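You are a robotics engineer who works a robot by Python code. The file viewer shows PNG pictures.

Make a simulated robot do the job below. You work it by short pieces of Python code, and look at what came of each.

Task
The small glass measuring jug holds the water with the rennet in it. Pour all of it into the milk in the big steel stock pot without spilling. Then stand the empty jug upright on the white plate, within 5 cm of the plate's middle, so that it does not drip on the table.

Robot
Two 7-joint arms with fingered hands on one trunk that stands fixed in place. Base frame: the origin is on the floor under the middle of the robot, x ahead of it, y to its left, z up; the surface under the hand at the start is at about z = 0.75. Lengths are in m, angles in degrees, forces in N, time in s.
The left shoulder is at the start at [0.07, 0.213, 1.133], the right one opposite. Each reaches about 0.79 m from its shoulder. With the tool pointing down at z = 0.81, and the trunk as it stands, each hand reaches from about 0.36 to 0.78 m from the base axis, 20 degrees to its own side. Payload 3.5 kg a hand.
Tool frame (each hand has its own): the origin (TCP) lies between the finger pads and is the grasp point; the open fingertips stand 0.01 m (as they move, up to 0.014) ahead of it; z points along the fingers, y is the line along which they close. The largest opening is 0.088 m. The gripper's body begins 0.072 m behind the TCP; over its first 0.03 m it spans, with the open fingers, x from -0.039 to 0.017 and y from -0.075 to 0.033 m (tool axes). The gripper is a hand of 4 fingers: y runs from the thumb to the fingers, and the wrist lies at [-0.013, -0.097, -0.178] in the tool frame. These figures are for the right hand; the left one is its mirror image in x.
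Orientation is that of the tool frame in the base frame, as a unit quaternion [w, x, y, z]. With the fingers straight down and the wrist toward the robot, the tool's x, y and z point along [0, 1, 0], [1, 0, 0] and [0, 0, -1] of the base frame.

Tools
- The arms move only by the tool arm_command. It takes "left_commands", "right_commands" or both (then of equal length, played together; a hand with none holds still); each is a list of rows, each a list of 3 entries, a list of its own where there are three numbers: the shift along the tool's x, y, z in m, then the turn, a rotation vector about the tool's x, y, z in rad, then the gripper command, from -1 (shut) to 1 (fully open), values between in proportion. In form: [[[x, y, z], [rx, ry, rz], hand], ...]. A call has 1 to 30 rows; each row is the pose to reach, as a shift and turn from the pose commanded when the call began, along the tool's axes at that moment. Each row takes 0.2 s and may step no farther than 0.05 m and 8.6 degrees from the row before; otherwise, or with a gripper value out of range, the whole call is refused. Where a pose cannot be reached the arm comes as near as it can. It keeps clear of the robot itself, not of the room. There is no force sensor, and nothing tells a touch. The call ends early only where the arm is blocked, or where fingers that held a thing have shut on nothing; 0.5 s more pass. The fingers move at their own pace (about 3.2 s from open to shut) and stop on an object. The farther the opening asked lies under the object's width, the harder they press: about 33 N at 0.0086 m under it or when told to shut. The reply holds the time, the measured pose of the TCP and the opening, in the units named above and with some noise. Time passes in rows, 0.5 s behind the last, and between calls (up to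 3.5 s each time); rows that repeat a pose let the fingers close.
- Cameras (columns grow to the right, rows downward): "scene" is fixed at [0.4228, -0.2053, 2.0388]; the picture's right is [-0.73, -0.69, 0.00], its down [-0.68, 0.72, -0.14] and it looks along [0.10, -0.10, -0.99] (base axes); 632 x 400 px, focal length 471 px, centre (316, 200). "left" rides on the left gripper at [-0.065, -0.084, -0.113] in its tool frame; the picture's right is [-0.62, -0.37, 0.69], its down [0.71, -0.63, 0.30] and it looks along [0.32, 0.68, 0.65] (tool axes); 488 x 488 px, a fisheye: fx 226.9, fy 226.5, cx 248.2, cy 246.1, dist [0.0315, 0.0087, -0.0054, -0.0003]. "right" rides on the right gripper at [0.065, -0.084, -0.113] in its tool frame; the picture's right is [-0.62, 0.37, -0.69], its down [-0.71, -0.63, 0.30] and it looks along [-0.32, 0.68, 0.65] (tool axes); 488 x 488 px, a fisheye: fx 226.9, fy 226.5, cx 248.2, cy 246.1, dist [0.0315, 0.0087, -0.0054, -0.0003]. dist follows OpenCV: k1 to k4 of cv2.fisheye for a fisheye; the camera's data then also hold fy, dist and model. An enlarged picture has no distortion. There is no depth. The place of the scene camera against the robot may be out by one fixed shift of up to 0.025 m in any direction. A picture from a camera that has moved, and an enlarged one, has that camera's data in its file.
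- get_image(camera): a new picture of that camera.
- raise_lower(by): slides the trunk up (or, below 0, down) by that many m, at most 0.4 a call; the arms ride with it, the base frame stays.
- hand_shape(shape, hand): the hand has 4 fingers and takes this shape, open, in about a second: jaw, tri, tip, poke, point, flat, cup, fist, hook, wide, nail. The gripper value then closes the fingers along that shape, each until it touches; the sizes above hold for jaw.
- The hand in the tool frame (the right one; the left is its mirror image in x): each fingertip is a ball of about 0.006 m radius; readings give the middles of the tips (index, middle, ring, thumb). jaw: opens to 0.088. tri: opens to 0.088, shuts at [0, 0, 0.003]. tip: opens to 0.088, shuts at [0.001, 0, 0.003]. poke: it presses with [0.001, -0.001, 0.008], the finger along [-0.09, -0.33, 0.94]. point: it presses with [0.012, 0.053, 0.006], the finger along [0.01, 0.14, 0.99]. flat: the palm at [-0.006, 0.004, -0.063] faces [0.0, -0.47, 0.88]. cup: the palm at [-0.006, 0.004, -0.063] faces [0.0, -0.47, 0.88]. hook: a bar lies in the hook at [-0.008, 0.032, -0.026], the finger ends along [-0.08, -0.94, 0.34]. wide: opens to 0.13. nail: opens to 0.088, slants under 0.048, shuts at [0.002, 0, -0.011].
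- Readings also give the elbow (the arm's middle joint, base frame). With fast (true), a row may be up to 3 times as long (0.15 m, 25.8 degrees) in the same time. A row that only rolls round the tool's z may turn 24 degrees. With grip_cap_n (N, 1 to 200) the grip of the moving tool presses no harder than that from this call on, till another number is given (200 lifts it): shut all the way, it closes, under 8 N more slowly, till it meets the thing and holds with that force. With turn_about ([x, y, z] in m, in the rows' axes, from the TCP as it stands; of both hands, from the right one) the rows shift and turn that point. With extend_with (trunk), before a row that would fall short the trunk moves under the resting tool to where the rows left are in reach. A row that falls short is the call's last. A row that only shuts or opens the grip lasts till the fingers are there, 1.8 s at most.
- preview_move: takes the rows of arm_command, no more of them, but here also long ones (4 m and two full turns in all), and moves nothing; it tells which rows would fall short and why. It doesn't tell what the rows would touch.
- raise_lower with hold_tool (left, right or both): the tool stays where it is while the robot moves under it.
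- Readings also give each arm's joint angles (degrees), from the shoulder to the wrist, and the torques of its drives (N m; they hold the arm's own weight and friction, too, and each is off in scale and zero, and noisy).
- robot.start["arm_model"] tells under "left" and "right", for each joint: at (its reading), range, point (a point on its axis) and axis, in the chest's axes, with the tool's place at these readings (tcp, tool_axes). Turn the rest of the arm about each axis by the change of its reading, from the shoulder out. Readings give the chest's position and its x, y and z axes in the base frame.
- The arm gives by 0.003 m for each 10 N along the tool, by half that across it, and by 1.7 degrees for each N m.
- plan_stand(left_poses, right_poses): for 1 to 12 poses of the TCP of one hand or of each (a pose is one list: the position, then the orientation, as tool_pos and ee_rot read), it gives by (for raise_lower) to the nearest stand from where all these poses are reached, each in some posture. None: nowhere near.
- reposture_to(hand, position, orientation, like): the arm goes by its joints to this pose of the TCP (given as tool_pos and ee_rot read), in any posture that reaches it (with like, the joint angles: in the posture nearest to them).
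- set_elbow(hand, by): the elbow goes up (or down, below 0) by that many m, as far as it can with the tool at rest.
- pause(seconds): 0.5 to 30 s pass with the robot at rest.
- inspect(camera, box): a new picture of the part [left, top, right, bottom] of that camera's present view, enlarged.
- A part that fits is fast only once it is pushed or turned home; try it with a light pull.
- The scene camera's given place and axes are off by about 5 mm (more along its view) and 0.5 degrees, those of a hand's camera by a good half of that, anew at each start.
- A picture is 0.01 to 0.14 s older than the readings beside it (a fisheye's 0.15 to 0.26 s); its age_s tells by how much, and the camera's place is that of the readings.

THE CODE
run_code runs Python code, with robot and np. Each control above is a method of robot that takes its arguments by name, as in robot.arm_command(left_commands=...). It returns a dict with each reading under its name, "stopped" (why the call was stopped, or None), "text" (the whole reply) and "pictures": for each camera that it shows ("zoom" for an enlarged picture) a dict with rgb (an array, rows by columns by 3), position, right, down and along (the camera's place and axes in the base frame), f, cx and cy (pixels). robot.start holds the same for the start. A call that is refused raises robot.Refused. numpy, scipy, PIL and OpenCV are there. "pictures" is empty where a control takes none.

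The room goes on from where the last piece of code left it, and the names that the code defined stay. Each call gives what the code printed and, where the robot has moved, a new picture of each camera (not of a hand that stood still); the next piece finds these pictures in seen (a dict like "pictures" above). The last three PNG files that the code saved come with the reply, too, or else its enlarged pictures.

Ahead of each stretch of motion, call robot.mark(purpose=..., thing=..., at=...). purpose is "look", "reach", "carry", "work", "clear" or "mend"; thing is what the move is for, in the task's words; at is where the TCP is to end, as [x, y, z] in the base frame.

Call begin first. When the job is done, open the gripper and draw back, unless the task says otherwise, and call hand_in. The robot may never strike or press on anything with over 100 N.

Request:
begin()

```text
The code runs in /workdir/runs/start0.
t: 0.0
left_tool_pos: [0.4801, -0.0173, 1.3274]
left_ee_rot: [-0.001, 0.707, 0.708, 0.001]
left_gripper_width: 0.0874
left_shape: jaw
left_fingertips: [[-0.0047, 0.0489, 0.0023], [0.0086, 0.0504, 0.0028], [0.0225, 0.0498, -0.0003], [-0.0001, -0.0498, 0.001]]
left_joint angles: [168.0, -16.5, 33.1, 55.3, 46.3, -69.3, -10.5]
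left_joint torques: [7.49, 6.49, -0.77, -4.83, -0.09, 0.51, -0.02]
left_elbow: [0.1528, 0.1131, 1.4007]
right_tool_pos: [0.3643, -0.4183, 1.2843]
right_ee_rot: [0.0, 0.707, 0.707, -0.001]
right_gripper_width: 0.0881
right_shape: jaw
right_fingertips: [[0.0052, 0.0496, 0.0019], [-0.0093, 0.0498, 0.003], [-0.0233, 0.05, 0.0001], [0.0, -0.0501, 0.0018]]
right_joint angles: [169.8, -1.7, -75.5, 82.6, -83.7, -44.0, 12.2]
right_joint torques: [5.23, -4.42, -0.62, -4.27, 0.16, 0.41, -0.04]
right_elbow: [0.1279, -0.2301, 1.4254]
trunk travel left (down, up): [-0.696, 0.144]
chest position: [0.0031, -0.0014, 1.1331]
chest axes: [[1.0, 0.0002, -0.002], [-0.0002, 1.0, 0.0014], [0.002, -0.0014, 1.0]]
at 0 s; pictures: scene, right, left
```

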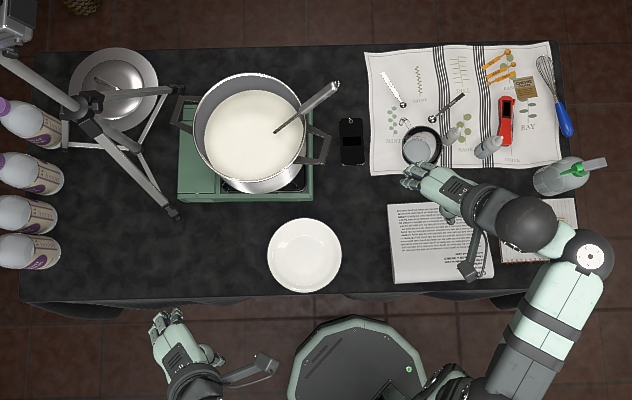

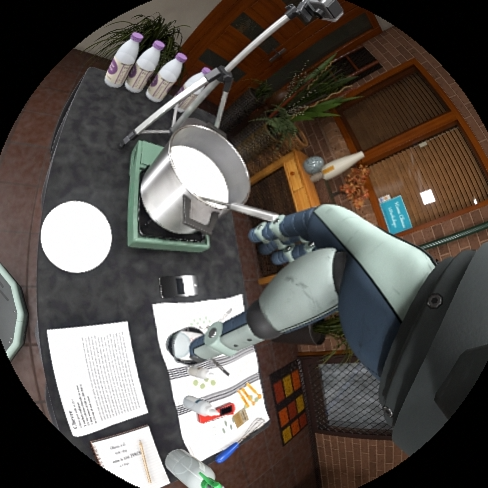

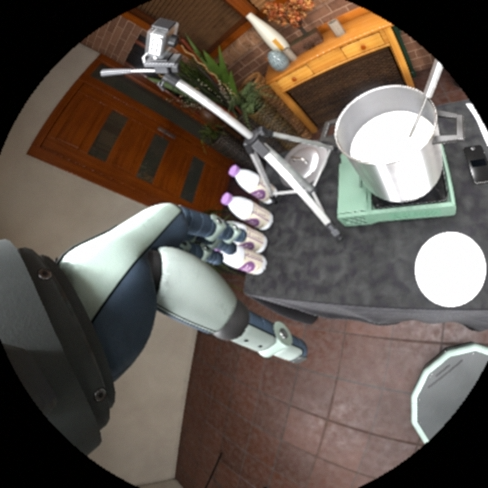

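```python
import json
from PIL import Image
print({k:v for k,v in robot.start.items() if k not in ('pictures','text')})
for k,p in robot.start['pictures'].items():
    print(k,{a:b for a,b in p.items() if a!='rgb'})
z1=robot.inspect(camera='scene',box=[380,100,480,200])
z2=robot.inspect(camera='right',box=[145,300,235,390])
z3=robot.inspect(camera='scene',box=[160,50,360,220])
for z in (z1,z2,z3):
    p=z['pictures']['zoom'];print(p['rgb'].shape,{a:b for a,b in p.items() if a!='rgb'})
```

```text
{'stopped': None, 't': 0.0, 'left_tool_pos': [0.4801, -0.0173, 1.3274], 'left_ee_rot': [-0.001, 0.707, 0.708, 0.001], 'left_gripper_width': 0.0874, 'left_shape': 'jaw', 'left_fingertips': [[-0.0047, 0.0489, 0.0023], [0.0086, 0.0504, 0.0028], [0.0225, 0.0498, -0.0003], [-0.0001, -0.0498, 0.001]], 'left_joint angles': [168.0, -16.5, 33.1, 55.3, 46.3, -69.3, -10.5], 'left_joint torques': [7.49, 6.49, -0.77, -4.83, -0.09, 0.51, -0.02], 'left_elbow': [0.1528, 0.1131, 1.4007], 'right_tool_pos': [0.3643, -0.4183, 1.2843], 'right_ee_rot': [0.0, 0.707, 0.707, -0.001], 'right_gripper_width': 0.0881, 'right_shape': 'jaw', 'right_fingertips': [[0.0052, 0.0496, 0.0019], [-0.0093, 0.0498, 0.003], [-0.0233, 0.05, 0.0001], [0.0, -0.0501, 0.0018]], 'right_joint angles': [169.8, -1.7, -75.5, 82.6, -83.7, -44.0, 12.2], 'right_joint torques': [5.23, -4.42, -0.62, -4.27, 0.16, 0.41, -0.04], 'right_elbow': [0.1279, -0.2301, 1.4254], 'trunk travel left (down, up)': [-0.696, 0.144], 'chest position': [0.0031, -0.0014, 1.1331], 'chest axes': [[1.0, 0.0002, -0.002], [-0.0002, 1.0, 0.0014], [0.002, -0.0014, 1.0]], 'arm_model': {'left': {'at': [168.04, -16.55, 33.13, 55.29, 46.3, -69.28, -10.47], 'range': [[-66.0, 170.0], [-23.0, 147.0], [-147.0, 147.0], [2.0, 144.0], [-84.0, 84.0], [-115.0, 115.0], [-172.0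, 172.0]], 'point': [[0.0678, 0.147, 0.0001], [0.0678, 0.2145, 0.0], [0.0852, 0.1894, 0.0831], [0.1486, 0.1157, 0.2676], [0.3086, -0.0137, 0.3547], [0.3771, -0.0013, 0.3744], [0.4103, -0.0014, 0.3306]], 'axis': [[0.0, -1.0, 0.0014], [-0.9787, 0.0003, 0.2052], [-0.1967, 0.2835, -0.9386], [0.5838, 0.8029, 0.1201], [-0.2868, 0.0655, 0.9557], [0.1458, -0.983, 0.1112], [-0.6033, 0.0007, 0.7975]], 'slides': [False, False, False, False, False, False, False], 'tcp': [0.4743, -0.0141, 0.1968], 'tool_axes': [[-0.0008, 1.0, -0.0015], [1.0, 0.0008, 0.0018], [0.0018, -0.0015, -1.0]]}, 'right': {'at': [169.75, -1.7, -75.48, 82.58, -83.74, -43.99, 12.19], 'range': [[-66.0, 170.0], [-23.0, 147.0], [-147.0, 147.0], [2.0, 144.0], [-84.0, 84.0], [-115.0, 115.0], [-172.0, 172.0]], 'point': [[0.0678, -0.1438, 0.0005], [0.0678, -0.2113, 0.0006], [0.0833, -0.2085, 0.0877], [0.1269, -0.2301, 0.2905], [0.1914, -0.4373, 0.3438], [0.262, -0.4269, 0.3319], [0.2952, -0.4271, 0.288]], 'axis': [[0.0, -1.0, 0.0014], [0.9844, -0.0003, -0.176], [0.1759, 0.0311, 0.9839], [0.9517, 0.2503, -0.178], [-0.1419, -0.1558, -0.9775], [0.167, -0.9771, 0.1315], [0.6035, -0.0042, -0.7973]], 'slides': [False, False, False, False, False, False, False], 'tcp': [0.3592, -0.4152, 0.1542], 'tool_axes': [[0.0014, 1.0, -0.0042], [1.0, -0.0014, 0.0021], [0.0021, -0.0042, -1.0]]}}}
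scene {'position': array([ 0.4228, -0.2053,  2.0388]), 'right': array([-0.728 , -0.6856,  0.    ]), 'down': array([-0.679 ,  0.7209, -0.1388]), 'along': array([ 0.0952, -0.101 , -0.9903]), 'f': 471.0, 'cx': 316.0, 'cy': 200.0, 'age_s': 0.032}
right {'position': array([ 0.2792, -0.3528,  1.3974]), 'right': array([ 0.3699, -0.6194,  0.6926]), 'down': array([-0.6313, -0.7144, -0.3017]), 'along': array([ 0.6817, -0.3256, -0.6553]), 'f': 226.9, 'cx': 248.2, 'cy': 246.1, 'fy': 226.5, 'dist': array([ 0.0315,  0.0087, -0.0054, -0.0003]), 'model': 'fisheye', 'age_s': 0.201}
left {'position': array([ 0.3948, -0.0836,  1.4417]), 'right': array([-0.3691, -0.6192, -0.6931]), 'down': array([-0.6315,  0.7142, -0.3018]), 'along': array([ 0.6819,  0.3264, -0.6546]), 'f': 226.9, 'cx': 248.2, 'cy': 246.1, 'fy': 226.5, 'dist': array([ 0.0315,  0.0087, -0.0054, -0.0003]), 'model': 'fisheye', 'age_s': 0.163}
(400, 632, 3) {'position': array([ 0.4228, -0.2053,  2.0388]), 'right': array([-0.728 , -0.6856,  0.    ]), 'down': array([-0.679 ,  0.7209, -0.1388]), 'along': array([ 0.0952, -0.101 , -0.9903]), 'f': 1884.0, 'cx': -140.0, 'cy': 400.0, 'age_s': 0.032}
(488, 488, 3) {'position': array([ 0.2792, -0.3528,  1.3974]), 'right': array([ 0.3699, -0.6194,  0.6926]), 'down': array([-0.6313, -0.7144, -0.3017]), 'along': array([ 0.6817, -0.3256, -0.6553]), 'f': 904.6, 'cx': 523.5, 'cy': -219.2, 'age_s': 0.201}
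(400, 632, 3) {'position': array([ 0.4228, -0.2053,  2.0388]), 'right': array([-0.728 , -0.6856,  0.    ]), 'down': array([-0.679 ,  0.7209, -0.1388]), 'along': array([ 0.0952, -0.101 , -0.9903]), 'f': 1108.3, 'cx': 447.8, 'cy': 352.9, 'age_s': 0.032}
at 0 s; pictures: 002_zoom.png, 003_zoom.png, 004_zoom.png
```

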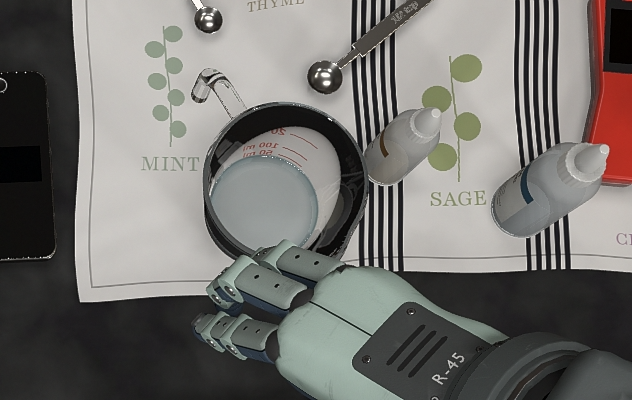

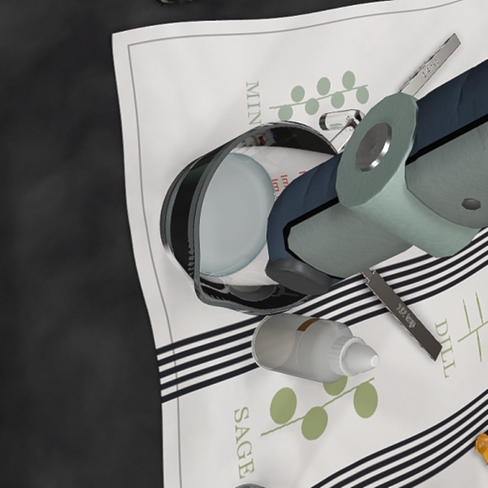

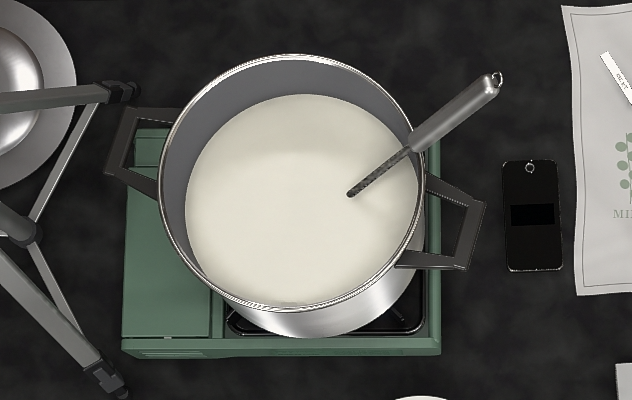

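```python
import cv2
from scipy.spatial.transform import Rotation as Rot
def ray(p,u,v):
    if p.get('model')=='fisheye':
        K=np.array([[p['f'],0,p['cx']],[0,p['fy'],p['cy']],[0,0,1]])
        xy=cv2.fisheye.undistortPoints(np.array([[[u,v]]],float),K,np.array(p['dist'],float))[0,0]
    else:
        xy=np.array([(u-p['cx'])/p['f'],(v-p['cy'])/p['f']])
    d=np.array(p['right'])*xy[0]+np.array(p['down'])*xy[1]+np.array(p['along'])
    return np.array(p['position'],float),d/np.linalg.norm(d)
def onz(p,u,v,z):
    o,d=ray(p,u,v); return o+d*(z-o[2])/d[2]
def proj(p,P):
    P=np.atleast_2d(P)-p['position']
    c=np.stack([P@p['right'],P@p['down'],P@p['along']],1)
    if p.get('model')=='fisheye':
        r=np.hypot(c[:,0],c[:,1]); th=np.arctan2(r,c[:,2]); k=p['dist']
        td=th*(1+k[0]*th**2+k[1]*th**4+k[2]*th**6+k[3]*th**8)
        return np.stack([p['cx']+p['f']*td*c[:,0]/r,p['cy']+p['fy']*td*c[:,1]/r],1)
    return np.stack([p['cx']+p['f']*c[:,0]/c[:,2],p['cy']+p['f']*c[:,1]/c[:,2]],1)
def tri(obs):
    A=np.zeros((3,3));b=np.zeros(3)
    for p,u,v in obs:
        o,d=ray(p,u,v);M=np.eye(3)-np.outer(d,d);A+=M;b+=M@o
    X=np.linalg.solve(A,b)
    return X,[float(np.linalg.norm(np.cross(X-ray(p,u,v)[0],ray(p,u,v)[1]))) for p,u,v in obs]
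def zoom(cam,box):
    return robot.inspect(camera=cam,box=box)['pictures']['zoom']
Z1,Z2,Z3=[z['pictures']['zoom'] for z in (z1,z2,z3)]
S0=robot.start['pictures']
Z4=zoom('right',[120,105,290,275])
Z5=zoom('left',[320,55,488,235])
Z6=zoom('right',[30,190,125,285])
np.set_printoptions(precision=4,suppress=True)
```

```text
at 0 s; pictures: 005_zoom.png, 006_zoom.png, 007_zoom.png
```

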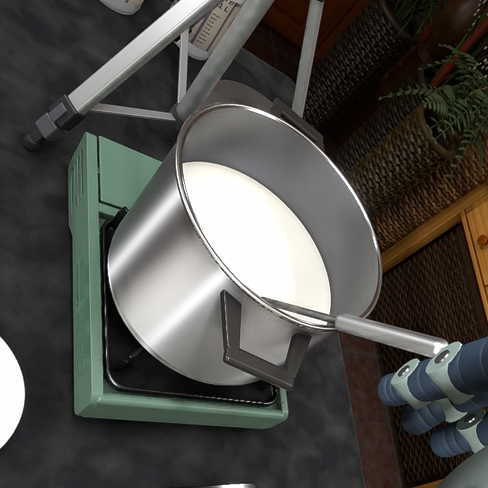

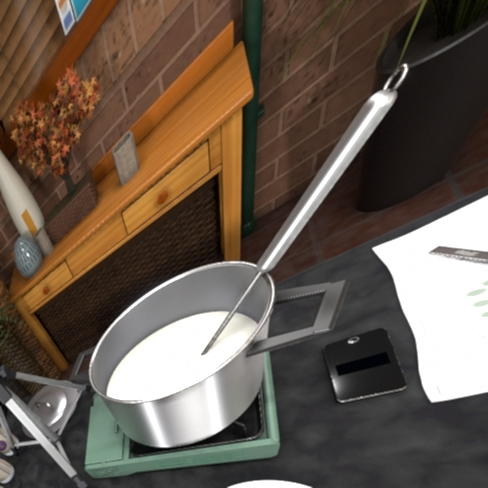

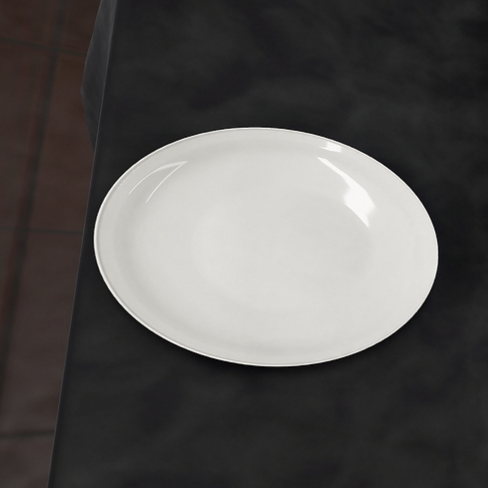

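```python
from scipy.optimize import least_squares
def fitcircle(obs,x0,fixz=None):
    def res(x):
        r=[]
        for p,pts in obs:
            for u,v in pts:
                P=onz(p,u,v,x[2] if fixz is None else fixz); r.append(np.hypot(P[0]-x[0],P[1]-x[1])-x[3])
        return r
    s=least_squares(res,x0); return s.x,np.std(s.fun)
potS=(Z3,[(290,54),(159,182),(426,180),(288,311),(195,93),(385,90),(198,276),(390,272)])
potR=(Z4,[(226,103),(176,155),(381,270),(340,329),(207,245),(320,150),(364,213),(262,305)])
potL=(Z5,[(89,370),(274,290),(232,262),(130,402),(150,290),(200,383),(250,340)])
print('pot SR',fitcircle([potS,potR],[.7,-.2,1,.12]))
print('pot SL',fitcircle([potS,potL],[.7,-.2,1,.12]))
print('pot RL',fitcircle([potR,potL],[.7,-.2,1,.12]))
print('spoon end',tri([(Z3,499,77),(Z5,402,70)]))
print('spoon milk',tri([(Z3,349,196),(Z5,203,354)]))
print('spoon ferrule',tri([(Z3,411,146),(Z5,262,267)]),tri([(Z4,336,322),(Z5,262,267)]))
print('handle corner',tri([(Z4,226,358),(Z5,331,332)]),tri([(Z4,226,358),(Z3,469,270)]))
print('handle corner2',tri([(Z4,291,386),(Z5,346,282)]),tri([(Z4,291,386),(Z3,487,201)]))
Z7=zoom('scene',[255,205,355,305])
Z8=zoom('left',[405,225,488,315])
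Z9=zoom('right',[140,255,220,335])
```

```text
pot SR (array([ 0.7308, -0.3266,  1.0557,  0.1223]), np.float64(0.0024512158763133358))
pot SL (array([ 0.7226, -0.3233,  1.0749,  0.1196]), np.float64(0.0025961900116590504))
pot RL (array([ 0.7281, -0.3328,  1.0605,  0.1213]), np.float64(0.003962109545332066))
spoon end (array([ 0.6263, -0.485 ,  1.1858]), [0.002543995941561038, 0.0025439959415609723])
spoon milk (array([ 0.6952, -0.3603,  0.9953]), [0.0038805231911515433, 0.003880523191151421])
spoon ferrule (array([ 0.6617, -0.4164,  1.091 ]), [0.003597609948373568, 0.00359760994837358]) (array([ 0.6663, -0.4304,  1.0719]), [0.0056358649067467445, 0.0056358649067466725])
handle corner (array([ 0.5559, -0.3828,  1.0437]), [0.0007691809191310675, 0.0007691809191311831]) (array([ 0.5581, -0.3799,  1.0387]), [0.0030693492917689916, 0.003069349291768887])
handle corner2 (array([ 0.589 , -0.4406,  1.0428]), [0.0013648773874849222, 0.001364877387484933]) (array([ 0.5901, -0.4384,  1.0391]), [0.0023868309786089837, 0.002386830978608842])
at 0 s; pictures: 008_zoom.png, 009_zoom.png, 010_zoom.png
```

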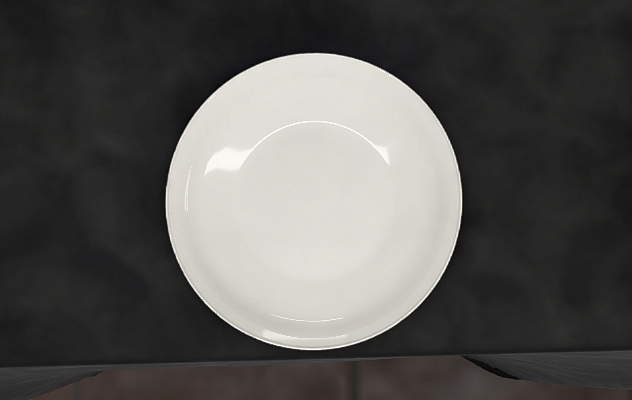

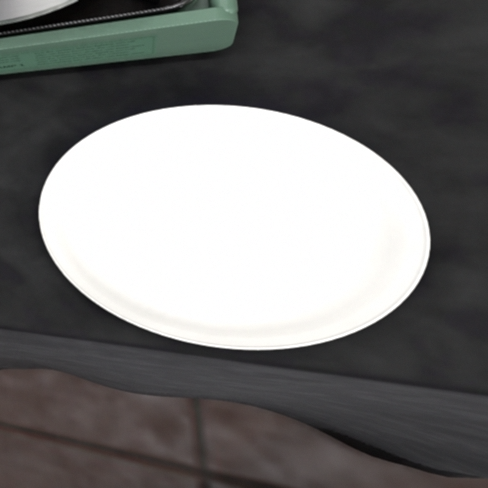

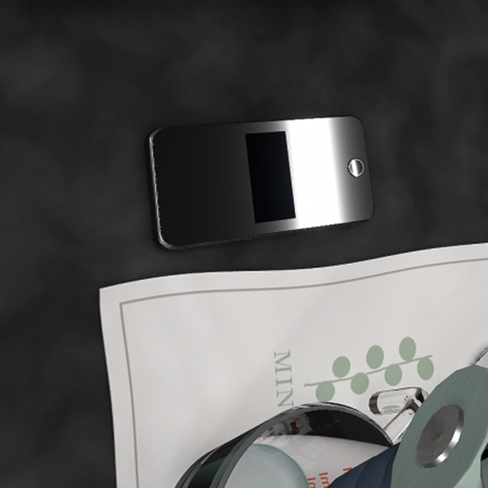

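```python
def contour(p,seed,thr=140,n=40):
    g=p['rgb'].astype(np.uint8).min(2)
    m=(g>thr).astype(np.uint8)
    cs,_=cv2.findContours(m,cv2.RETR_EXTERNAL,cv2.CHAIN_APPROX_NONE)
    for c in cs:
        if cv2.pointPolygonTest(c,seed,False)>0:
            c=c[:,0,:]; return [tuple(map(float,x)) for x in c[::max(1,len(c)//n)]]
plS=(Z7,contour(Z7,(316,200)));plR=(Z6,contour(Z6,(260,240)));plL=(Z8,contour(Z8,(240,230)))
for n,o in (('SR',[plS,plR]),('SL',[plS,plL]),('RL',[plR,plL]),('all',[plS,plR,plL])):
    print(n,fitcircle(o,[.45,-.2,.78,.1]))
print('towel corner',tri([(Z1,78,302),(Z2,112,33)]))
print('phone btn',tri([(Z3,529,167),(Z9,355,168)]),tri([(Z5,353,340),(Z9,355,168)]))
print('dropper tip',tri([(Z1,436,113),(Z2,376,361)]))
Z10=zoom('scene',[392,112,456,176])
Z11=zoom('right',[160,312,222,374])
```

```text
SR (array([ 0.4676, -0.2077,  0.7601,  0.1003]), np.float64(0.002193820809341127))
SL (array([ 0.4621, -0.2069,  0.8384,  0.0918]), np.float64(0.0022852764321553963))
RL (array([ 0.4629, -0.2184,  0.7904,  0.0969]), np.float64(0.001837662871748209))
all (array([ 0.4643, -0.214 ,  0.7869,  0.0976]), np.float64(0.004611889780818471))
towel corner (array([ 0.4829, -0.4941,  0.7603]), [0.00538378711668353, 0.005383787116683607])
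phone btn (array([ 0.627 , -0.5679,  0.7675]), [0.0046644014411650805, 0.004664401441164932]) (array([ 0.6236, -0.5704,  0.7791]), [0.0030555184525879586, 0.0030555184525879707])
dropper tip (array([ 0.3924, -0.7001,  0.9042]), [0.0033656484526959547, 0.0033656484526962977])
at 0 s; pictures: 011_zoom.png, 012_zoom.png
```

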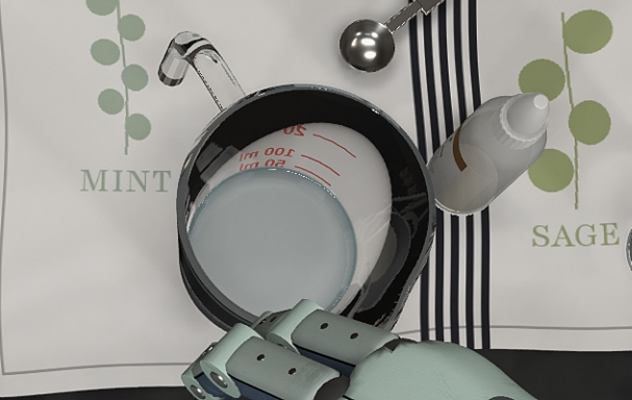

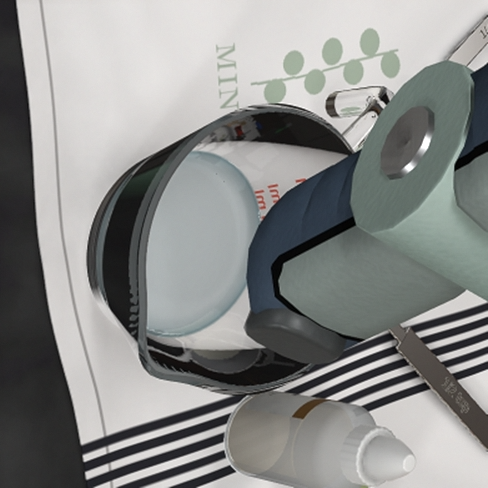

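```python
def camname(p):
    for k in S0:
        if np.linalg.norm(S0[k]['position']-p['position'])<0.01: return k
def adj(p,d):
    q=dict(p);R=Rot.from_rotvec(d[3:]).as_matrix()
    q['position']=p['position']+d[:3]
    for k in('right','down','along'): q[k]=R@p[k]
    return q
jugS=(Z10,[(300,86),(182,190),(433,195),(210,130),(390,116),(193,257),(232,310),(255,95),(425,250)])
jugR=(Z11,[(270,106),(330,126),(205,128),(160,185),(141,245),(240,389),(290,376)])
watS=(Z10,[(275,167),(357,250),(215,188),(330,190),(345,292),(193,222)])
watR=(Z11,[(200,152),(245,180),(258,215),(235,305),(165,337),(200,328)])
circles={'pot':([potS,potR,potL],[.728,-.33,1.06,.12]),'plate':([plS,plR,plL],[.464,-.214,.78,.098]),
 'jug':([jugS,jugR],[.44,-.6,.86,.05]),'water':([watS,watR],[.44,-.6,.8,.04])}
points={'spoon end':[(Z3,499,77),(Z5,402,70)],'spoon milk':[(Z3,349,196),(Z5,203,354)],
'hc1':[(Z4,226,358),(Z5,331,332),(Z3,469,270)],'hc2':[(Z4,291,386),(Z5,346,282),(Z3,487,201)],
'towel':[(Z1,78,302),(Z2,112,33),(Z5,431,402)],'btn':[(Z3,529,167),(Z9,355,168),(Z5,353,340)],
'dropper':[(Z10,541,101),(Z11,410,462)],'towel2':[(Z3,561,5),(Z5,373,248)],
'M':[(Z10,82,191),(Z11,218,45)],'handle end':[(Z10,168,76),(Z11,332,105)],'handle top':[(Z10,187,40),(Z11,384,95)]}
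cams=['scene','right','left']
def BA():
    x0=np.r_[np.zeros(18),np.concatenate([c[1] for c in circles.values()]),np.concatenate([tri(o)[0] for o in points.values()])]
    def res(x):
        D={k:x[6*i:6*i+6] for i,k in enumerate(cams)}
        r=list(D['scene'][:3]/0.013)+list(D['scene'][3:]/0.007)
        for k in cams[1:]: r+=list(D[k][:3]/0.003)+list(D[k][3:]/0.005)
        i=18
        for n,(obs,_) in circles.items():
            c=x[i:i+4];i+=4
            for p,pts in obs:
                q=adj(p,D[camname(p)])
                for u,v in pts:
                    P=onz(q,u,v,c[2]); r.append((np.hypot(*(P[:2]-c[:2]))-c[3])/(0.0015 if n!='pot' else 0.003))
        for n,obs in points.items():
            X=x[i:i+3];i+=3
            for p,u,v in obs:
                o,d=ray(adj(p,D[camname(p)]),u,v); r+=list(np.cross(X-o,d)/0.0015)
        return np.array(r)
    s=least_squares(res,x0,loss='soft_l1');x=s.x
    cov=np.linalg.pinv(s.jac.T@s.jac);sd=np.sqrt(np.diag(cov))
    for i,k in enumerate(cams): print(k,x[6*i:6*i+6])
    i=18
    for n in circles: print(n,x[i:i+4],sd[i:i+4]);i+=4
    for n in points: print(n,x[i:i+3],sd[i:i+3]);i+=3
    print(np.std(s.fun))
    return {k:x[6*i:6*i+6] for i,k in enumerate(cams)}
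D=BA()
```

```text
scene [ 0.0018 -0.0022 -0.0049 -0.0076  0.0024  0.0037]
right [-0.0005  0.0002  0.001  -0.0002 -0.0044 -0.0031]
left [ 0.0004 -0.0001 -0.0007  0.0026  0.0029  0.0014]
pot [ 0.727  -0.331   1.063   0.1209] [0.0065 0.0035 0.0066 0.002 ]
plate [ 0.4637 -0.2171  0.7902  0.0968] [0.0038 0.0031 0.0103 0.0015]
jug [ 0.4346 -0.629   0.8532  0.0523] [0.0039 0.0073 0.0111 0.001 ]
water [ 0.4341 -0.6294  0.7868  0.0365] [0.004  0.0076 0.0127 0.0009]
spoon end [ 0.63   -0.4937  1.1776] [0.0052 0.0054 0.0056]
spoon milk [ 0.7007 -0.369   0.9797] [0.0064 0.0042 0.0086]
hc1 [ 0.557  -0.3836  1.0423] [0.0044 0.0037 0.007 ]
hc2 [ 0.5902 -0.442   1.0412] [0.0048 0.0044 0.007 ]
towel [ 0.4821 -0.4976  0.7717] [0.0043 0.0056 0.0122]
btn [ 0.626  -0.5717  0.775 ] [0.006  0.0068 0.0123]
dropper [ 0.3954 -0.7159  0.8868] [0.0038 0.0093 0.012 ]
towel2 [ 0.7371 -0.7486  0.7682] [0.008  0.0102 0.014 ]
M [ 0.5124 -0.595   0.7748] [0.0049 0.0073 0.0137]
handle end [ 0.5184 -0.6539  0.7932] [0.005  0.0083 0.0133]
handle top [ 0.5204 -0.6547  0.8355] [0.0049 0.0081 0.0122]
0.3120025824727033
at 0 s; pictures: none, as the robot has not moved
```

```python
AM=robot.start['arm_model']['right']
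CH0=np.array(robot.start['chest position']);CA=np.array(robot.start['chest axes']).T
q0=np.array(AM['at']);RNG=np.array(AM['range'])
PT=np.array(AM['point']);AX=np.array(AM['axis']);AX/=np.linalg.norm(AX,axis=1)[:,None]
def rodr(a,t):
    K=np.array([[0,-a[2],a[1]],[a[2],0,-a[0]],[-a[1],a[0],0]]);return np.eye(3)+np.sin(t)*K+(1-np.cos(t))*K@K
def fk(q,dz=0):
    R=np.eye(3);t=np.zeros(3);pts=[]
    for i in range(7):
        pts.append(R@PT[i]+t)
        Ri=rodr(AX[i],np.radians(q[i]-q0[i]))
        t=t+R@(PT[i]-Ri@PT[i]);R=R@Ri
    c=CH0+[0,0,dz]
    return CA@(R@np.array(AM['tcp'])+t)+c, CA@R@np.array(AM['tool_axes']).T, np.array(pts)@CA.T+c
print(fk(q0))
MID=RNG.mean(1);HALF=(RNG[:,1]-RNG[:,0])/2
def ik(p,R,qi,dz=0,w=0.002,wm=0.0):
    def res(q):
        P,RR,_=fk(q,dz)
        return np.r_[(P-p)*10,Rot.from_matrix(RR@R.T).as_rotvec()*2,w*np.radians(q-qi),wm*((q-MID)/HALF)**3]
    s=least_squares(res,np.clip(qi,RNG[:,0]+.1,RNG[:,1]-.1),bounds=(RNG[:,0],RNG[:,1]),x_scale=50)
    return s.x,np.linalg.norm(s.fun[:3])/10,np.degrees(np.linalg.norm(s.fun[3:6])/2)
def A(p): return adj(p,D[camname(p)])
print('spout',onz(A(Z11),141,365,.853))
print('base edge R',[onz(A(Z11),u,v,.775) for u,v in[(87,255),(100,205),(100,305),(125,175)]])
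print('base edge S',[onz(A(Z10),u,v,.775) for u,v in[(180,265),(195,303),(222,328)]])
print('dropper1 base',onz(A(Z11),224,435,.772),onz(A(Z10),455,214,.772))
print('dropper2 tip',tri([(A(Z1),604,149),(A(S0['right']),219,412)]))
print('meas spoon',onz(A(Z1),324,77,.775),onz(A(Z1),208,19,.775))
print('stove corner',tri([(A(Z3),440,338),(A(Z4),100,398)]),tri([(A(Z3),122,338),(A(Z4),86,133)]))
print('tripod hub',tri([(A(S0['scene']),88,112),(A(S0['right']),222,78),(A(S0['left']),256,141)]))
print('tripod head',tri([(A(S0['right']),300,10),(A(S0['left']),165,68)]))
print('tripod foot',tri([(A(S0['scene']),179,219),(A(S0['right']),121,144),(A(S0['left']),339,237)]))
print('spray',tri([(A(S0['scene']),577,169),(A(S0['right']),208,481)]))
print('table edge',[onz(A(S0['scene']),u,v,.765) for u,v in[(20,300),(300,294),(530,289),(560,42)]])
def Rside(phi,pitch,roll=0):
    # tool x up, z heading phi, pitched down
    R=np.array([[0,0,1],[0,-1,0],[1,0,0.]])
    return Rot.from_euler('ZYX',[phi,pitch,roll],degrees=True).as_matrix()@R
rng=np.random.default_rng(0)
for dz in (0,-.1,.1):
  for phi in (-60,-70,-80):
    out=[]
    for k in range(5):
        q,e,a=ik(np.array([.435,-.63,.81]),Rside(phi,15),RNG[:,0]+rng.random(7)*2*HALF,dz,w=0,wm=0.02)
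        if e<.002 and a<1 and not any(np.abs(q-o).max()<5 for o in out):
            out.append(q);print(dz,phi,q.round(0),'elbow',fk(q,dz)[2][3].round(3),'j5',fk(q,dz)[2][4].round(3))
```

```text
(array([ 0.3627, -0.4167,  1.286 ]), array([[ 0.0012,  1.    ,  0.0001],
       [ 1.    , -0.0012, -0.0028],
       [-0.0028,  0.0001, -1.    ]]), array([[ 0.0709, -0.1452,  1.1333],
       [ 0.0709, -0.2127,  1.1333],
       [ 0.0866, -0.21  ,  1.2203],
       [ 0.1306, -0.2319,  1.423 ],
       [ 0.1953, -0.4391,  1.4759],
       [ 0.2658, -0.4287,  1.4639],
       [ 0.299 , -0.4288,  1.4199]]))
spout [ 0.3759 -0.6102  0.853 ]
base edge R [array([ 0.4107, -0.5986,  0.775 ]), array([ 0.4286, -0.5908,  0.775 ]), array([ 0.3987, -0.6161,  0.775 ]), array([ 0.4438, -0.5927,  0.775 ])]
base edge S [array([ 0.4588, -0.5997,  0.775 ]), array([ 0.4426, -0.5916,  0.775 ]), array([ 0.4265, -0.5914,  0.775 ])]
dropper1 base [ 0.387  -0.7006  0.772 ] [ 0.3863 -0.7016  0.772 ]
dropper2 tip (array([ 0.309 , -0.7522,  0.9225]), [0.002245596489184525, 0.0022455964891845695])
meas spoon [ 0.4658 -0.731   0.775 ] [ 0.5521 -0.7065  0.775 ]
stove corner (array([ 0.5524, -0.341 ,  0.8547]), [0.0014642651473143753, 0.0014642651473143742]) (array([ 0.801 , -0.1015,  0.8445]), [0.0053180766016399, 0.005318076601639929])
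tripod hub (array([ 0.9663, -0.1193,  1.1261]), [0.004688868472984556, 0.005042774506527809, 0.008260164821798647])
tripod head (array([ 0.9684, -0.1244,  1.4329]), [0.0008932755981333534, 0.0008932755981327811])
tripod foot (array([ 0.7685, -0.0582,  0.8015]), [0.0019830688459922573, 0.0015177094714439528, 0.0029123539667311165])
spray (array([ 0.1248, -0.8203,  0.9191]), [0.0014374156632669791, 0.0014374156632669922])
table edge [array([0.9254, 0.3829, 0.765 ]), array([ 0.4019, -0.1348,  0.765 ]), array([-0.0327, -0.5648,  0.765 ]), array([ 0.3519, -1.1614,  0.765 ])]
0 -60 [ 38.  56. 103.  67. -42. 100.  -8.] elbow [ 0.191 -0.442  0.989] j5 [ 0.359 -0.433  0.842]
0 -70 [ 41.  48. 105.  52. -46. 105. -14.] elbow [ 0.22  -0.412  0.973] j5 [ 0.395 -0.427  0.834]
0 -70 [  53.   -2. -104.   53.  -45.  -37. -123.] elbow [ 0.312 -0.232  0.961] j5 [ 0.464 -0.381  0.895]
0 -70 [  59.   18. -131.    4.  -79.  -28.  -79.] elbow [ 0.315 -0.324  1.007] j5 [ 0.495 -0.383  0.888]
0 -80 [ 45.  35. 111.  28. -47. 101. -19.] elbow [ 0.262 -0.358  0.959] j5 [ 0.433 -0.418  0.829]
0 -80 [ 60.  12. -46.  24.  50. -64. 158.] elbow [ 0.309 -0.292  0.975] j5 [ 0.46  -0.381  0.836]
-0.1 -60 [ 99.  12. -17.  81.  62.  -2. 153.] elbow [ 0.358 -0.284  1.052] j5 [ 0.439 -0.36   0.858]
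-0.1 -60 [  47.  -10. -121.   85.  -45.  -11. -139.] elbow [ 0.297 -0.186  0.843] j5 [ 0.432 -0.362  0.869]
-0.1 -70 [ 40.  63. 124.  79.  -6. 115.   8.] elbow [ 0.184 -0.464  0.924] j5 [ 0.396 -0.446  0.856]
0.1 -60 [ 46.  12. -46.  20.  43. -45. 171.] elbow [ 0.262 -0.294  1.022] j5 [ 0.387 -0.373  0.855]
0.1 -60 [45. 37. 99. 28. 36. 77. 67.] elbow [ 0.254 -0.365  1.057] j5 [ 0.415 -0.426  0.914]
at 0 s; pictures: none, as the robot has not moved
```

```python
def ik3(p,R,q3,qi,dz=0):
    idx=[0,1,3,4,5,6]
    def full(x):
        q=np.zeros(7);q[idx]=x;q[2]=q3;return q
    def res(x):
        P,RR,_=fk(full(x),dz)
        return np.r_[(P-p)*10,Rot.from_matrix(RR@R.T).as_rotvec()*2]
    s=least_squares(res,np.clip(qi,RNG[:,0]+.1,RNG[:,1]-.1)[idx],bounds=(RNG[idx,0],RNG[idx,1]),x_scale=50,max_nfev=40)
    return full(s.x),np.linalg.norm(s.fun)
def family(p,R,dz=0,step=21):
    last=None
    for q3 in range(-147,148,step):
        out=[]
        for k in range(4):
            q,e=ik3(p,R,q3,last if (k==0 and last is not None) else RNG[:,0]+rng.random(7)*2*HALF,dz)
            if e<.005 and not any(np.abs(q-o).max()<5 for o in out):
                out.append(q);last=q;J=fk(q,dz)[2];print(q.round(0),'elbow',J[3].round(2),'j5',J[4].round(3))
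import time;t=time.time()
print('grasp');family(np.array([.435,-.63,.81]),Rside(-72,12))
print('pre');family(np.array([.40,-.52,.86]),Rside(-72,12))
print('pot upright');family(np.array([.72,-.25,1.15]),Rside(30,12))
print(time.time()-t)
```

```text
grasp
[  54.    2. -105.   44.  -50.  -43. -115.] elbow [ 0.31 -0.25  0.97] j5 [ 0.474 -0.385  0.89 ]
[  59.   -3.  -84.   55.  -19.  -48. -141.] elbow [ 0.32 -0.23  0.98] j5 [ 0.451 -0.381  0.881]
[  65.   -2.  -63.   56.   14.  -49. -166.] elbow [ 0.33 -0.23  1.  ] j5 [ 0.44  -0.374  0.862]
[ 58.  34. 105.  20.  71.  85.  89.] elbow [ 0.3  -0.36  1.  ] j5 [ 0.478 -0.441  0.906]
[ 42.  37. 105.  33. -63.  99. -30.] elbow [ 0.24 -0.37  0.95] j5 [ 0.408 -0.416  0.806]
[ 43.  24. 126.  13. -72.  76. -42.] elbow [ 0.27 -0.31  0.94] j5 [ 0.427 -0.39   0.798]
[ 40.  48. 126.  54.  24. 105.  43.] elbow [ 0.22 -0.42  0.98] j5 [ 0.422 -0.444  0.885]
pre
[  34.  -12. -147.   76.  -83.  -16. -110.] elbow [ 0.25 -0.17  0.9 ] j5 [ 0.455 -0.259  0.916]
[  41.  -22. -126.   83.  -63.  -29. -120.] elbow [ 0.27 -0.12  0.93] j5 [ 0.444 -0.264  0.927]
[ 89.   6.   0.  76.  84. -16. 161.] elbow [ 0.36 -0.24  1.1 ] j5 [ 0.443 -0.25   0.893]
pot upright
[ -57.  137. -126.   91.   24.   39.   34.] elbow [ 0.27 -0.4   1.25] j5 [ 0.464 -0.282  1.214]
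[138. -12. -21.  92.  -5.  31. 102.] elbow [ 0.29 -0.16  1.33] j5 [ 0.466 -0.235  1.22 ]
[141.   6.   0.  92.   5.  31.  81.] elbow [ 0.28 -0.25  1.34] j5 [ 0.464 -0.248  1.222]
[138.  24.  21.  91.  14.  34.  60.] elbow [ 0.27 -0.33  1.32] j5 [ 0.464 -0.263  1.221]
[130.  38.  42.  91.  21.  37.  42.] elbow [ 0.27 -0.38  1.27] j5 [ 0.464 -0.276  1.217]
[118.  46.  63.  91.  25.  41.  28.] elbow [ 0.28 -0.41  1.23] j5 [ 0.465 -0.286  1.211]
[104.  49.  84.  90.  27.  44.  15.] elbow [ 0.28 -0.42  1.18] j5 [ 0.465 -0.294  1.202]
[ 89.  49. 105.  90.  28.  48.   3.] elbow [ 0.28 -0.42  1.14] j5 [ 0.466 -0.301  1.192]
[ 75.  46. 126.  90.  27.  51. -12.] elbow [ 0.29 -0.41  1.09] j5 [ 0.466 -0.304  1.178]
[ 61.  38. 147.  91.  23.  56. -32.] elbow [ 0.3  -0.38  1.04] j5 [ 0.468 -0.302  1.157]
4.982619524002075
at 0 s; pictures: none, as the robot has not moved
```

```python
def best(p,R,dz,seeds):
    outs=[]
    for qi in seeds:
        def res(q):
            P,RR,_=fk(q,dz)
            m=np.minimum(q-RNG[:,0],RNG[:,1]-q)
            return np.r_[(P-p)*10,Rot.from_matrix(RR@R.T).as_rotvec()*2,0.05*np.exp(-m/15)]
        s=least_squares(res,np.array(qi,float),bounds=(RNG[:,0],RNG[:,1]),x_scale=50,max_nfev=150)
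        q=s.x;outs.append((np.linalg.norm(s.fun),np.linalg.norm(s.fun[:6]),q))
    outs.sort(key=lambda o:o[0]);return outs[0][2],outs[0][1]
seedsA=[[41,48,105,52,-46,105,-14],[40,48,126,54,24,105,43],[45,37,99,28,36,77,67]]
J0=np.array([.435,-.63,.81])
for dz in (0,.06,.12):
  for pitch in (12,22):
    for phi in (-62,-72,-80):
      R=Rside(phi,pitch);h=np.array([np.cos(np.radians(phi)),np.sin(np.radians(phi)),0])
      s=f'{dz} p{pitch} phi{phi} '
      for p in (J0,J0-.05*h,J0-.05*h+[0,0,.08]):
          q,e=best(p,R,dz,seedsA);s+=str(q.round(0).astype(int))+('' if e<.006 else ' X')+' | '
      print(s)
```

```text
0 p12 phi-62 [ 39  56 103  65 -31 102   3] | [ 33  59 113  81  -5 111  26] | [ 29  68 125  95  -1 115  21] X | 
0 p12 phi-72 [ 42  37 105  33 -64  98 -30] | [ 35  51 120  69  -1 115  26] X | [ 33  62 127  85   0 115  20] X | 
0 p12 phi-80 [ 46  32 111  23 -46  99 -16] | [ 46  23 104  13 -73 103 -38] | [ 69  26 128   2  84 109  96] X | 
0 p22 phi-62 [ 34  56 114  68 -42 101 -18] | [ 28  61 121  85 -18 110   6] | [ 21  67 139  98  -7 115   4] X | 
0 p22 phi-72 [ 41  44 110  46 -60 104 -35] | [ 31  53 127  74 -10 115  10] X | [ 26  61 141  88  -2 115   8] X | 
0 p22 phi-80 [ 46  33 117  25 -58  98 -36] | [ 62  28 125  10  82  96  91] X | [ 72  28 133   2  84 108  86] X | 
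0.06 p12 phi-62 [ 47  42 105  38  48  87  75] | [ 33  51 106  65 -14 104  25] | [ 33  62 115  85  -5 113  25] | 
0.06 p12 phi-72 [ 40  35 113  30 -16  92  16] | [ 37  28 106  26 -61  97 -21] | [ 35  54 121  73   0 115  25] X | 
0.06 p12 phi-80 [ 47  28 116  13   0  89  29] X | [ 42  27 112  22 -31 100   4] | [ 48  21 103   8 -81 102 -48] X | 
0.06 p22 phi-62 [ 45  46 115  44  55  86  69] | [ 29  52 113  70 -28 103   3] | [ 28  63 122  88 -17 112   5] | 
0.06 p22 phi-72 [ 49  38 119  28  45  87  59] | [ 37  34 108  38 -66 103 -33] | [ 29  54 134  78  -2 115  14] X | 
0.06 p22 phi-80 [ 46  33 125  23  -1  92  18] | [ 41  26 118  23 -51  99 -23] | [ 67  24 112   2  84  84  91] X | 
0.12 p12 phi-62 [ 39  28 105  14   0  75  37] X | [ 40  34 105  33  38  88  74] | [ 32  54 109  71  -8 107  28] | 
0.12 p12 phi-72 [ 41  27 113  12   0  78  34] X | [ 40  24 112  15   0  87  37] X | [ 50  31 120  23  74  98  95] | 
0.12 p12 phi-80 [ 43  26 118  12   0  82  32] X | [ 42  22 117  12   0  89  35] X | [ 42  26 109  20 -49 101 -13] | 
0.12 p22 phi-62 [ 38  38 113  32  13  80  37] | [ 40  39 113  40  53  86  76] | [ 28  56 117  76 -21 106   6] | 
0.12 p22 phi-72 [ 43  28 120  13   0  77  24] X | [ 34  30 121  31 -25  92   5] | [ 33  48 120  64 -20 110   6] | 
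0.12 p22 phi-80 [ 44  27 125  12   0  81  23] X | [ 44  23 124  13   0  88  26] X | [ 43  26 115  20 -64 100 -36] |
at 0 s; pictures: none, as the robot has not moved
```

```python
def quat(R):
    x=Rot.from_matrix(R).as_quat();return [float(x[3]),*map(float,x[:3])]
def mat(q): return Rot.from_quat([*q[1:],q[0]]).as_matrix()
def rows(poses,p0,R0):
    return [[list(map(float,R0.T@(p-p0))),list(map(float,Rot.from_matrix(R0.T@R).as_rotvec())),float(g)] for p,R,g in poses]
pc=np.array(robot.start['right_tool_pos']);Rc=mat(robot.start['right_ee_rot'])
Ppre=np.array([.373,-.551,.86]);Rpre=Rside(-52,14)
r=robot.preview_move(right_commands=rows([(Ppre,Rpre,1)],pc,Rc));print({k:v for k,v in r.items()})
qp,e=best(Ppre,Rpre,.06,seedsA);print(qp,e)
for s in np.linspace(0,1,11):
    q=q0+(qp-q0)*s;P,R,J=fk(q,.06)
    print(round(s,1),'tcp',P.round(2),'cam',(P+R@[.065,-.084,-.113]).round(2),'j6',J[5].round(2),'el',J[3].round(2))
```

```text
{'stopped': None, 'text': 'right hand would fall short: row 1 (row 1: joint 4 at its end (1 is at the shoulder); short by 0.261 m and 89.0 degrees; another posture of the arm reaches the last pose; with extend_with the robot looks for a place from which the rows are in reach)\nright fingertips at the last pose, as now bent (base frame): [[0.335, -0.583, 0.865], [0.333, -0.582, 0.851], [0.329, -0.577, 0.838], [0.412, -0.521, 0.86]]', 'right hand would fall short': 'row 1 (row 1: joint 4 at its end (1 is at the shoulder); short by 0.261 m and 89.0 degrees; another posture of the arm reaches the last pose; with extend_with the robot looks for a place from which the rows are in reach)', 'right fingertips at the last pose, as now bent (base frame)': [[0.335, -0.583, 0.865], [0.333, -0.582, 0.851], [0.329, -0.577, 0.838], [0.412, -0.521, 0.86]], 'pictures':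 {}}
[ 27.6752  67.3265 107.0842  98.2923  -2.9225 111.8486  34.8515] 0.0033697536449721183
0.0 tcp [ 0.36 -0.42  1.35] cam [ 0.28 -0.35  1.46] j6 [ 0.27 -0.43  1.52] el [ 0.13 -0.23  1.48]
0.1 tcp [ 0.49 -0.36  1.25] cam [ 0.4  -0.33  1.37] j6 [ 0.39 -0.43  1.41] el [ 0.21 -0.26  1.45]
0.2 tcp [ 0.56 -0.29  1.14] cam [ 0.47 -0.3   1.27] j6 [ 0.46 -0.4   1.27] el [ 0.27 -0.29  1.4 ]
0.3 tcp [ 0.6  -0.22  1.05] cam [ 0.51 -0.27  1.17] j6 [ 0.49 -0.36  1.15] el [ 0.31 -0.32  1.34]
0.4 tcp [ 0.62 -0.19  0.98] cam [ 0.52 -0.24  1.09] j6 [ 0.48 -0.32  1.04] el [ 0.33 -0.34  1.27]
0.5 tcp [ 0.63 -0.19  0.92] cam [ 0.52 -0.23  1.03] j6 [ 0.45 -0.28  0.97] el [ 0.32 -0.37  1.2 ]
0.6 tcp [ 0.62 -0.23  0.87] cam [ 0.51 -0.24  0.98] j6 [ 0.42 -0.25  0.92] el [ 0.3  -0.39  1.15]
0.7 tcp [ 0.58 -0.29  0.83] cam [ 0.48 -0.27  0.95] j6 [ 0.4  -0.25  0.9 ] el [ 0.27 -0.41  1.1 ]
0.8 tcp [ 0.53 -0.38  0.81] cam [ 0.45 -0.32  0.93] j6 [ 0.38 -0.27  0.89] el [ 0.23 -0.43  1.08]
0.9 tcp [ 0.45 -0.47  0.82] cam [ 0.42 -0.37  0.93] j6 [ 0.36 -0.3   0.88] el [ 0.18 -0.45  1.07]
1.0 tcp [ 0.37 -0.55  0.86] cam [ 0.38 -0.43  0.95] j6 [ 0.34 -0.35  0.89] el [ 0.14 -0.47  1.07]
at 0 s; pictures: scene
```

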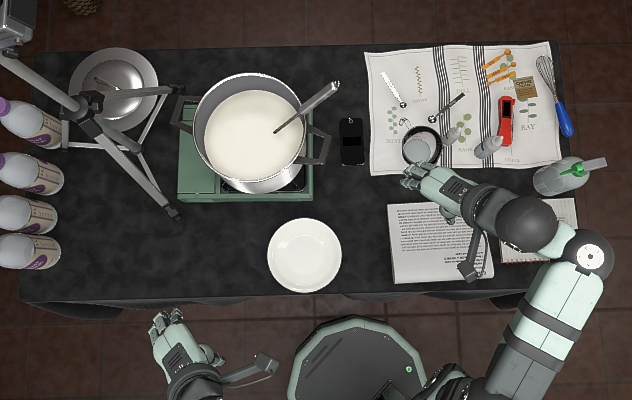

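```python
def segdist(P,a,b):
    t=np.clip((P-a)@(b-a)/((b-a)@(b-a)),0,1);return np.linalg.norm(P-a-t*(b-a))
Ps=fk(q0,.06)[0]
Ppre=np.array([.370,-.556,.865]);Rpre=Rside(-48,14)
qp,e=best(Ppre,Rpre,.06,seedsA);print(qp,e)
def res(qm):
    r=[]
    for a,b in ((q0,qm),(qm,qp)):
        pr=fk(a,.06)
        for s in np.linspace(0,1,9)[1:]:
            c=fk(a+(b-a)*s,.06);r.append(segdist(c[0],Ps,Ppre));r.append(.7*np.linalg.norm(c[0]-pr[0]));r.append(.15*Rot.from_matrix(c[1]@pr[1].T).magnitude());pr=c
    m=np.minimum(qm-RNG[:,0],RNG[:,1]-qm)
    return np.r_[r,.05*np.exp(-m/15)]
for init in ((q0+qp)/2,np.array([70,60,50,90,0,30,30.])):
    s=least_squares(res,init,x_scale=50,bounds=(RNG[:,0],RNG[:,1]));qm=s.x;print(qm,s.cost)
for a,b in ((q0,qm),(qm,qp)):
  for s in np.linspace(0,1,7):
    q=a+(b-a)*s;P,R,J=fk(q,.06)
    print(round(s,1),'tcp',P.round(2),'z',R[:,2].round(2),'cam',(P+R@[.065,-.084,-.113]).round(2),'j6',J[5].round(2),'el',J[3].round(2))
```

```text
[ 30.9178  71.0629 101.0031 101.4151  -2.3679 108.9159  37.2178] 0.0023900085203351455
[156.5715  87.8067 -69.1562 106.5528 -83.9999  19.606  -23.3795] 0.025636886795042623
[156.569   87.8068 -69.1543 106.5518 -83.9998  19.6049 -23.3789] 0.025636891132263345
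0.0 tcp [ 0.36 -0.42  1.35] z [ 0. -0. -1.] cam [ 0.28 -0.35  1.46] j6 [ 0.27 -0.43  1.52] el [ 0.13 -0.23  1.48]
0.2 tcp [ 0.38 -0.45  1.28] z [ 0.14  0.28 -0.95] cam [ 0.28 -0.42  1.4 ] j6 [ 0.27 -0.51  1.43] el [ 0.14 -0.31  1.47]
0.3 tcp [ 0.4  -0.48  1.22] z [ 0.3   0.5  -0.82] cam [ 0.28 -0.47  1.32] j6 [ 0.25 -0.56  1.33] el [ 0.14 -0.38  1.43]
0.5 tcp [ 0.4  -0.5   1.15] z [ 0.47  0.62 -0.63] cam [ 0.27 -0.49  1.23] j6 [ 0.23 -0.59  1.22] el [ 0.14 -0.43  1.38]
0.7 tcp [ 0.39 -0.51  1.07] z [ 0.65  0.61 -0.45] cam [ 0.26 -0.5   1.15] j6 [ 0.2  -0.58  1.11] el [ 0.12 -0.48  1.32]
0.8 tcp [ 0.37 -0.52  0.99] z [ 0.8   0.51 -0.33] cam [ 0.24 -0.49  1.07] j6 [ 0.17 -0.54  1.02] el [ 0.1  -0.5   1.25]
1.0 tcp [ 0.33 -0.51  0.9 ] z [ 0.89  0.34 -0.3 ] cam [ 0.22 -0.46  1.  ] j6 [ 0.14 -0.48  0.94] el [ 0.07 -0.51  1.17]
0.0 tcp [ 0.33 -0.51  0.9 ] z [ 0.89  0.34 -0.3 ] cam [ 0.22 -0.46  1.  ] j6 [ 0.14 -0.48  0.94] el [ 0.07 -0.51  1.17]
0.2 tcp [ 0.36 -0.54  0.88] z [ 0.91  0.19 -0.37] cam [ 0.27 -0.48  0.99] j6 [ 0.18 -0.48  0.94] el [ 0.09 -0.51  1.18]
0.3 tcp [ 0.39 -0.56  0.87] z [ 0.91  0.03 -0.41] cam [ 0.31 -0.48  0.98] j6 [ 0.22 -0.47  0.94] el [ 0.11 -0.51  1.18]
0.5 tcp [ 0.41 -0.56  0.86] z [ 0.89 -0.15 -0.42] cam [ 0.35 -0.48  0.97] j6 [ 0.26 -0.44  0.93] el [ 0.13 -0.5   1.17]
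0.7 tcp [ 0.42 -0.56  0.85] z [ 0.86 -0.33 -0.4 ] cam [ 0.37 -0.46  0.96] j6 [ 0.3  -0.41  0.92] el [ 0.15 -0.5   1.15]
0.8 tcp [ 0.4  -0.55  0.85] z [ 0.78 -0.52 -0.34] cam [ 0.38 -0.44  0.95] j6 [ 0.32 -0.38  0.9 ] el [ 0.15 -0.49  1.12]
1.0 tcp [ 0.37 -0.56  0.86] z [ 0.65 -0.72 -0.24] cam [ 0.37 -0.43  0.96] j6 [ 0.32 -0.36  0.9 ] el [ 0.14 -0.48  1.09]
at 0 s; pictures: none, as the robot has not moved
```

```python
def res2(qm):
    P=fk(qm,.06)[0]
    return np.r_[res(qm),3*(P[2]-.99),.002*(qm[2]-60),.003*max(0,qm[1]-75)]
s=least_squares(res2,np.array([70,60,50,90,0,30,30.]),x_scale=50,bounds=(RNG[:,0],RNG[:,1]));qm=s.x;print(qm,s.cost)
def campose(P,R):
    p=dict(S0['right']);p['position']=P+R@[.065,-.084,-.113]
    for k in('right','down','along'): p[k]=R@(Rc.T@S0['right'][k])
    return p
for a,b in ((q0,qm),(qm,qp)):
  for s in np.linspace(0,1,7):
    q=a+(b-a)*s;P,R,J=fk(q,.06)
    print(round(s,1),'tcp',P.round(2),'z',R[:,2].round(2),'cam',(P+R@[.065,-.084,-.113]).round(2),'j6',J[5].round(2),'j5',J[4].round(2),'el',J[3].round(2),'jug px',proj(campose(P,R),J0).round())
```

```text
[152.3437  85.9598 -57.8111 105.0743 -84.      15.0715  13.8019] 0.06595481549665884
0.0 tcp [ 0.36 -0.42  1.35] z [ 0. -0. -1.] cam [ 0.28 -0.35  1.46] j6 [ 0.27 -0.43  1.52] j5 [ 0.2  -0.44  1.54] el [ 0.13 -0.23  1.48] jug px [[175. 344.]]
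0.2 tcp [ 0.39 -0.44  1.28] z [ 0.11  0.34 -0.93] cam [ 0.3  -0.41  1.4 ] j6 [ 0.28 -0.51  1.43] j5 [ 0.21 -0.52  1.45] el [ 0.14 -0.31  1.47] jug px [[227. 393.]]
0.3 tcp [ 0.41 -0.45  1.22] z [ 0.24  0.62 -0.75] cam [ 0.3  -0.46  1.33] j6 [ 0.27 -0.55  1.33] j5 [ 0.2  -0.57  1.34] el [ 0.15 -0.37  1.43] jug px [[292. 420.]]
0.5 tcp [ 0.42 -0.47  1.16] z [ 0.4   0.78 -0.48] cam [ 0.3  -0.49  1.26] j6 [ 0.26 -0.58  1.22] j5 [ 0.19 -0.59  1.23] el [ 0.15 -0.43  1.38] jug px [[359. 411.]]
0.7 tcp [ 0.42 -0.48  1.1 ] z [ 0.59  0.79 -0.19] cam [ 0.29 -0.51  1.18] j6 [ 0.24 -0.57  1.12] j5 [ 0.16 -0.58  1.13] el [ 0.13 -0.47  1.32] jug px [[406. 362.]]
0.8 tcp [ 0.4  -0.5   1.04] z [0.77 0.64 0.05] cam [ 0.27 -0.52  1.11] j6 [ 0.2  -0.54  1.03] j5 [ 0.13 -0.55  1.03] el [ 0.11 -0.5   1.25] jug px [[405. 288.]]
1.0 tcp [ 0.37 -0.51  0.97] z [0.91 0.37 0.19] cam [ 0.23 -0.51  1.04] j6 [ 0.17 -0.49  0.96] j5 [ 0.1  -0.49  0.96] el [ 0.08 -0.51  1.18] jug px [[344. 224.]]
0.0 tcp [ 0.37 -0.51  0.97] z [0.91 0.37 0.19] cam [ 0.23 -0.51  1.04] j6 [ 0.17 -0.49  0.96] j5 [ 0.1  -0.49  0.96] el [ 0.08 -0.51  1.18] jug px [[344. 224.]]
0.2 tcp [ 0.41 -0.54  0.94] z [0.98 0.21 0.04] cam [ 0.28 -0.51  1.02] j6 [ 0.21 -0.48  0.96] j5 [ 0.14 -0.49  0.97] el [ 0.1  -0.51  1.19] jug px [[319. 239.]]
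0.3 tcp [ 0.43 -0.55  0.91] z [ 1.    0.04 -0.09] cam [ 0.32 -0.51  1.01] j6 [ 0.25 -0.46  0.95] j5 [ 0.18 -0.48  0.97] el [ 0.12 -0.5   1.18] jug px [[301. 247.]]
0.5 tcp [ 0.44 -0.56  0.88] z [ 0.97 -0.15 -0.19] cam [ 0.35 -0.49  0.99] j6 [ 0.28 -0.44  0.94] j5 [ 0.22 -0.46  0.96] el [ 0.14 -0.5   1.17] jug px [[282. 247.]]
0.7 tcp [ 0.43 -0.55  0.86] z [ 0.91 -0.34 -0.25] cam [ 0.37 -0.46  0.97] j6 [ 0.31 -0.4   0.92] j5 [ 0.25 -0.43  0.95] el [ 0.15 -0.49  1.15] jug px [[256. 251.]]
0.8 tcp [ 0.41 -0.55  0.86] z [ 0.8  -0.53 -0.27] cam [ 0.38 -0.44  0.96] j6 [ 0.32 -0.38  0.91] j5 [ 0.27 -0.41  0.95] el [ 0.15 -0.49  1.12] jug px [[224. 272.]]
1.0 tcp [ 0.37 -0.56  0.86] z [ 0.65 -0.72 -0.24] cam [ 0.37 -0.43  0.96] j6 [ 0.32 -0.36  0.9 ] j5 [ 0.28 -0.4   0.94] el [ 0.14 -0.48  1.09] jug px [[190. 320.]]
at 0 s; pictures: none, as the robot has not moved
```

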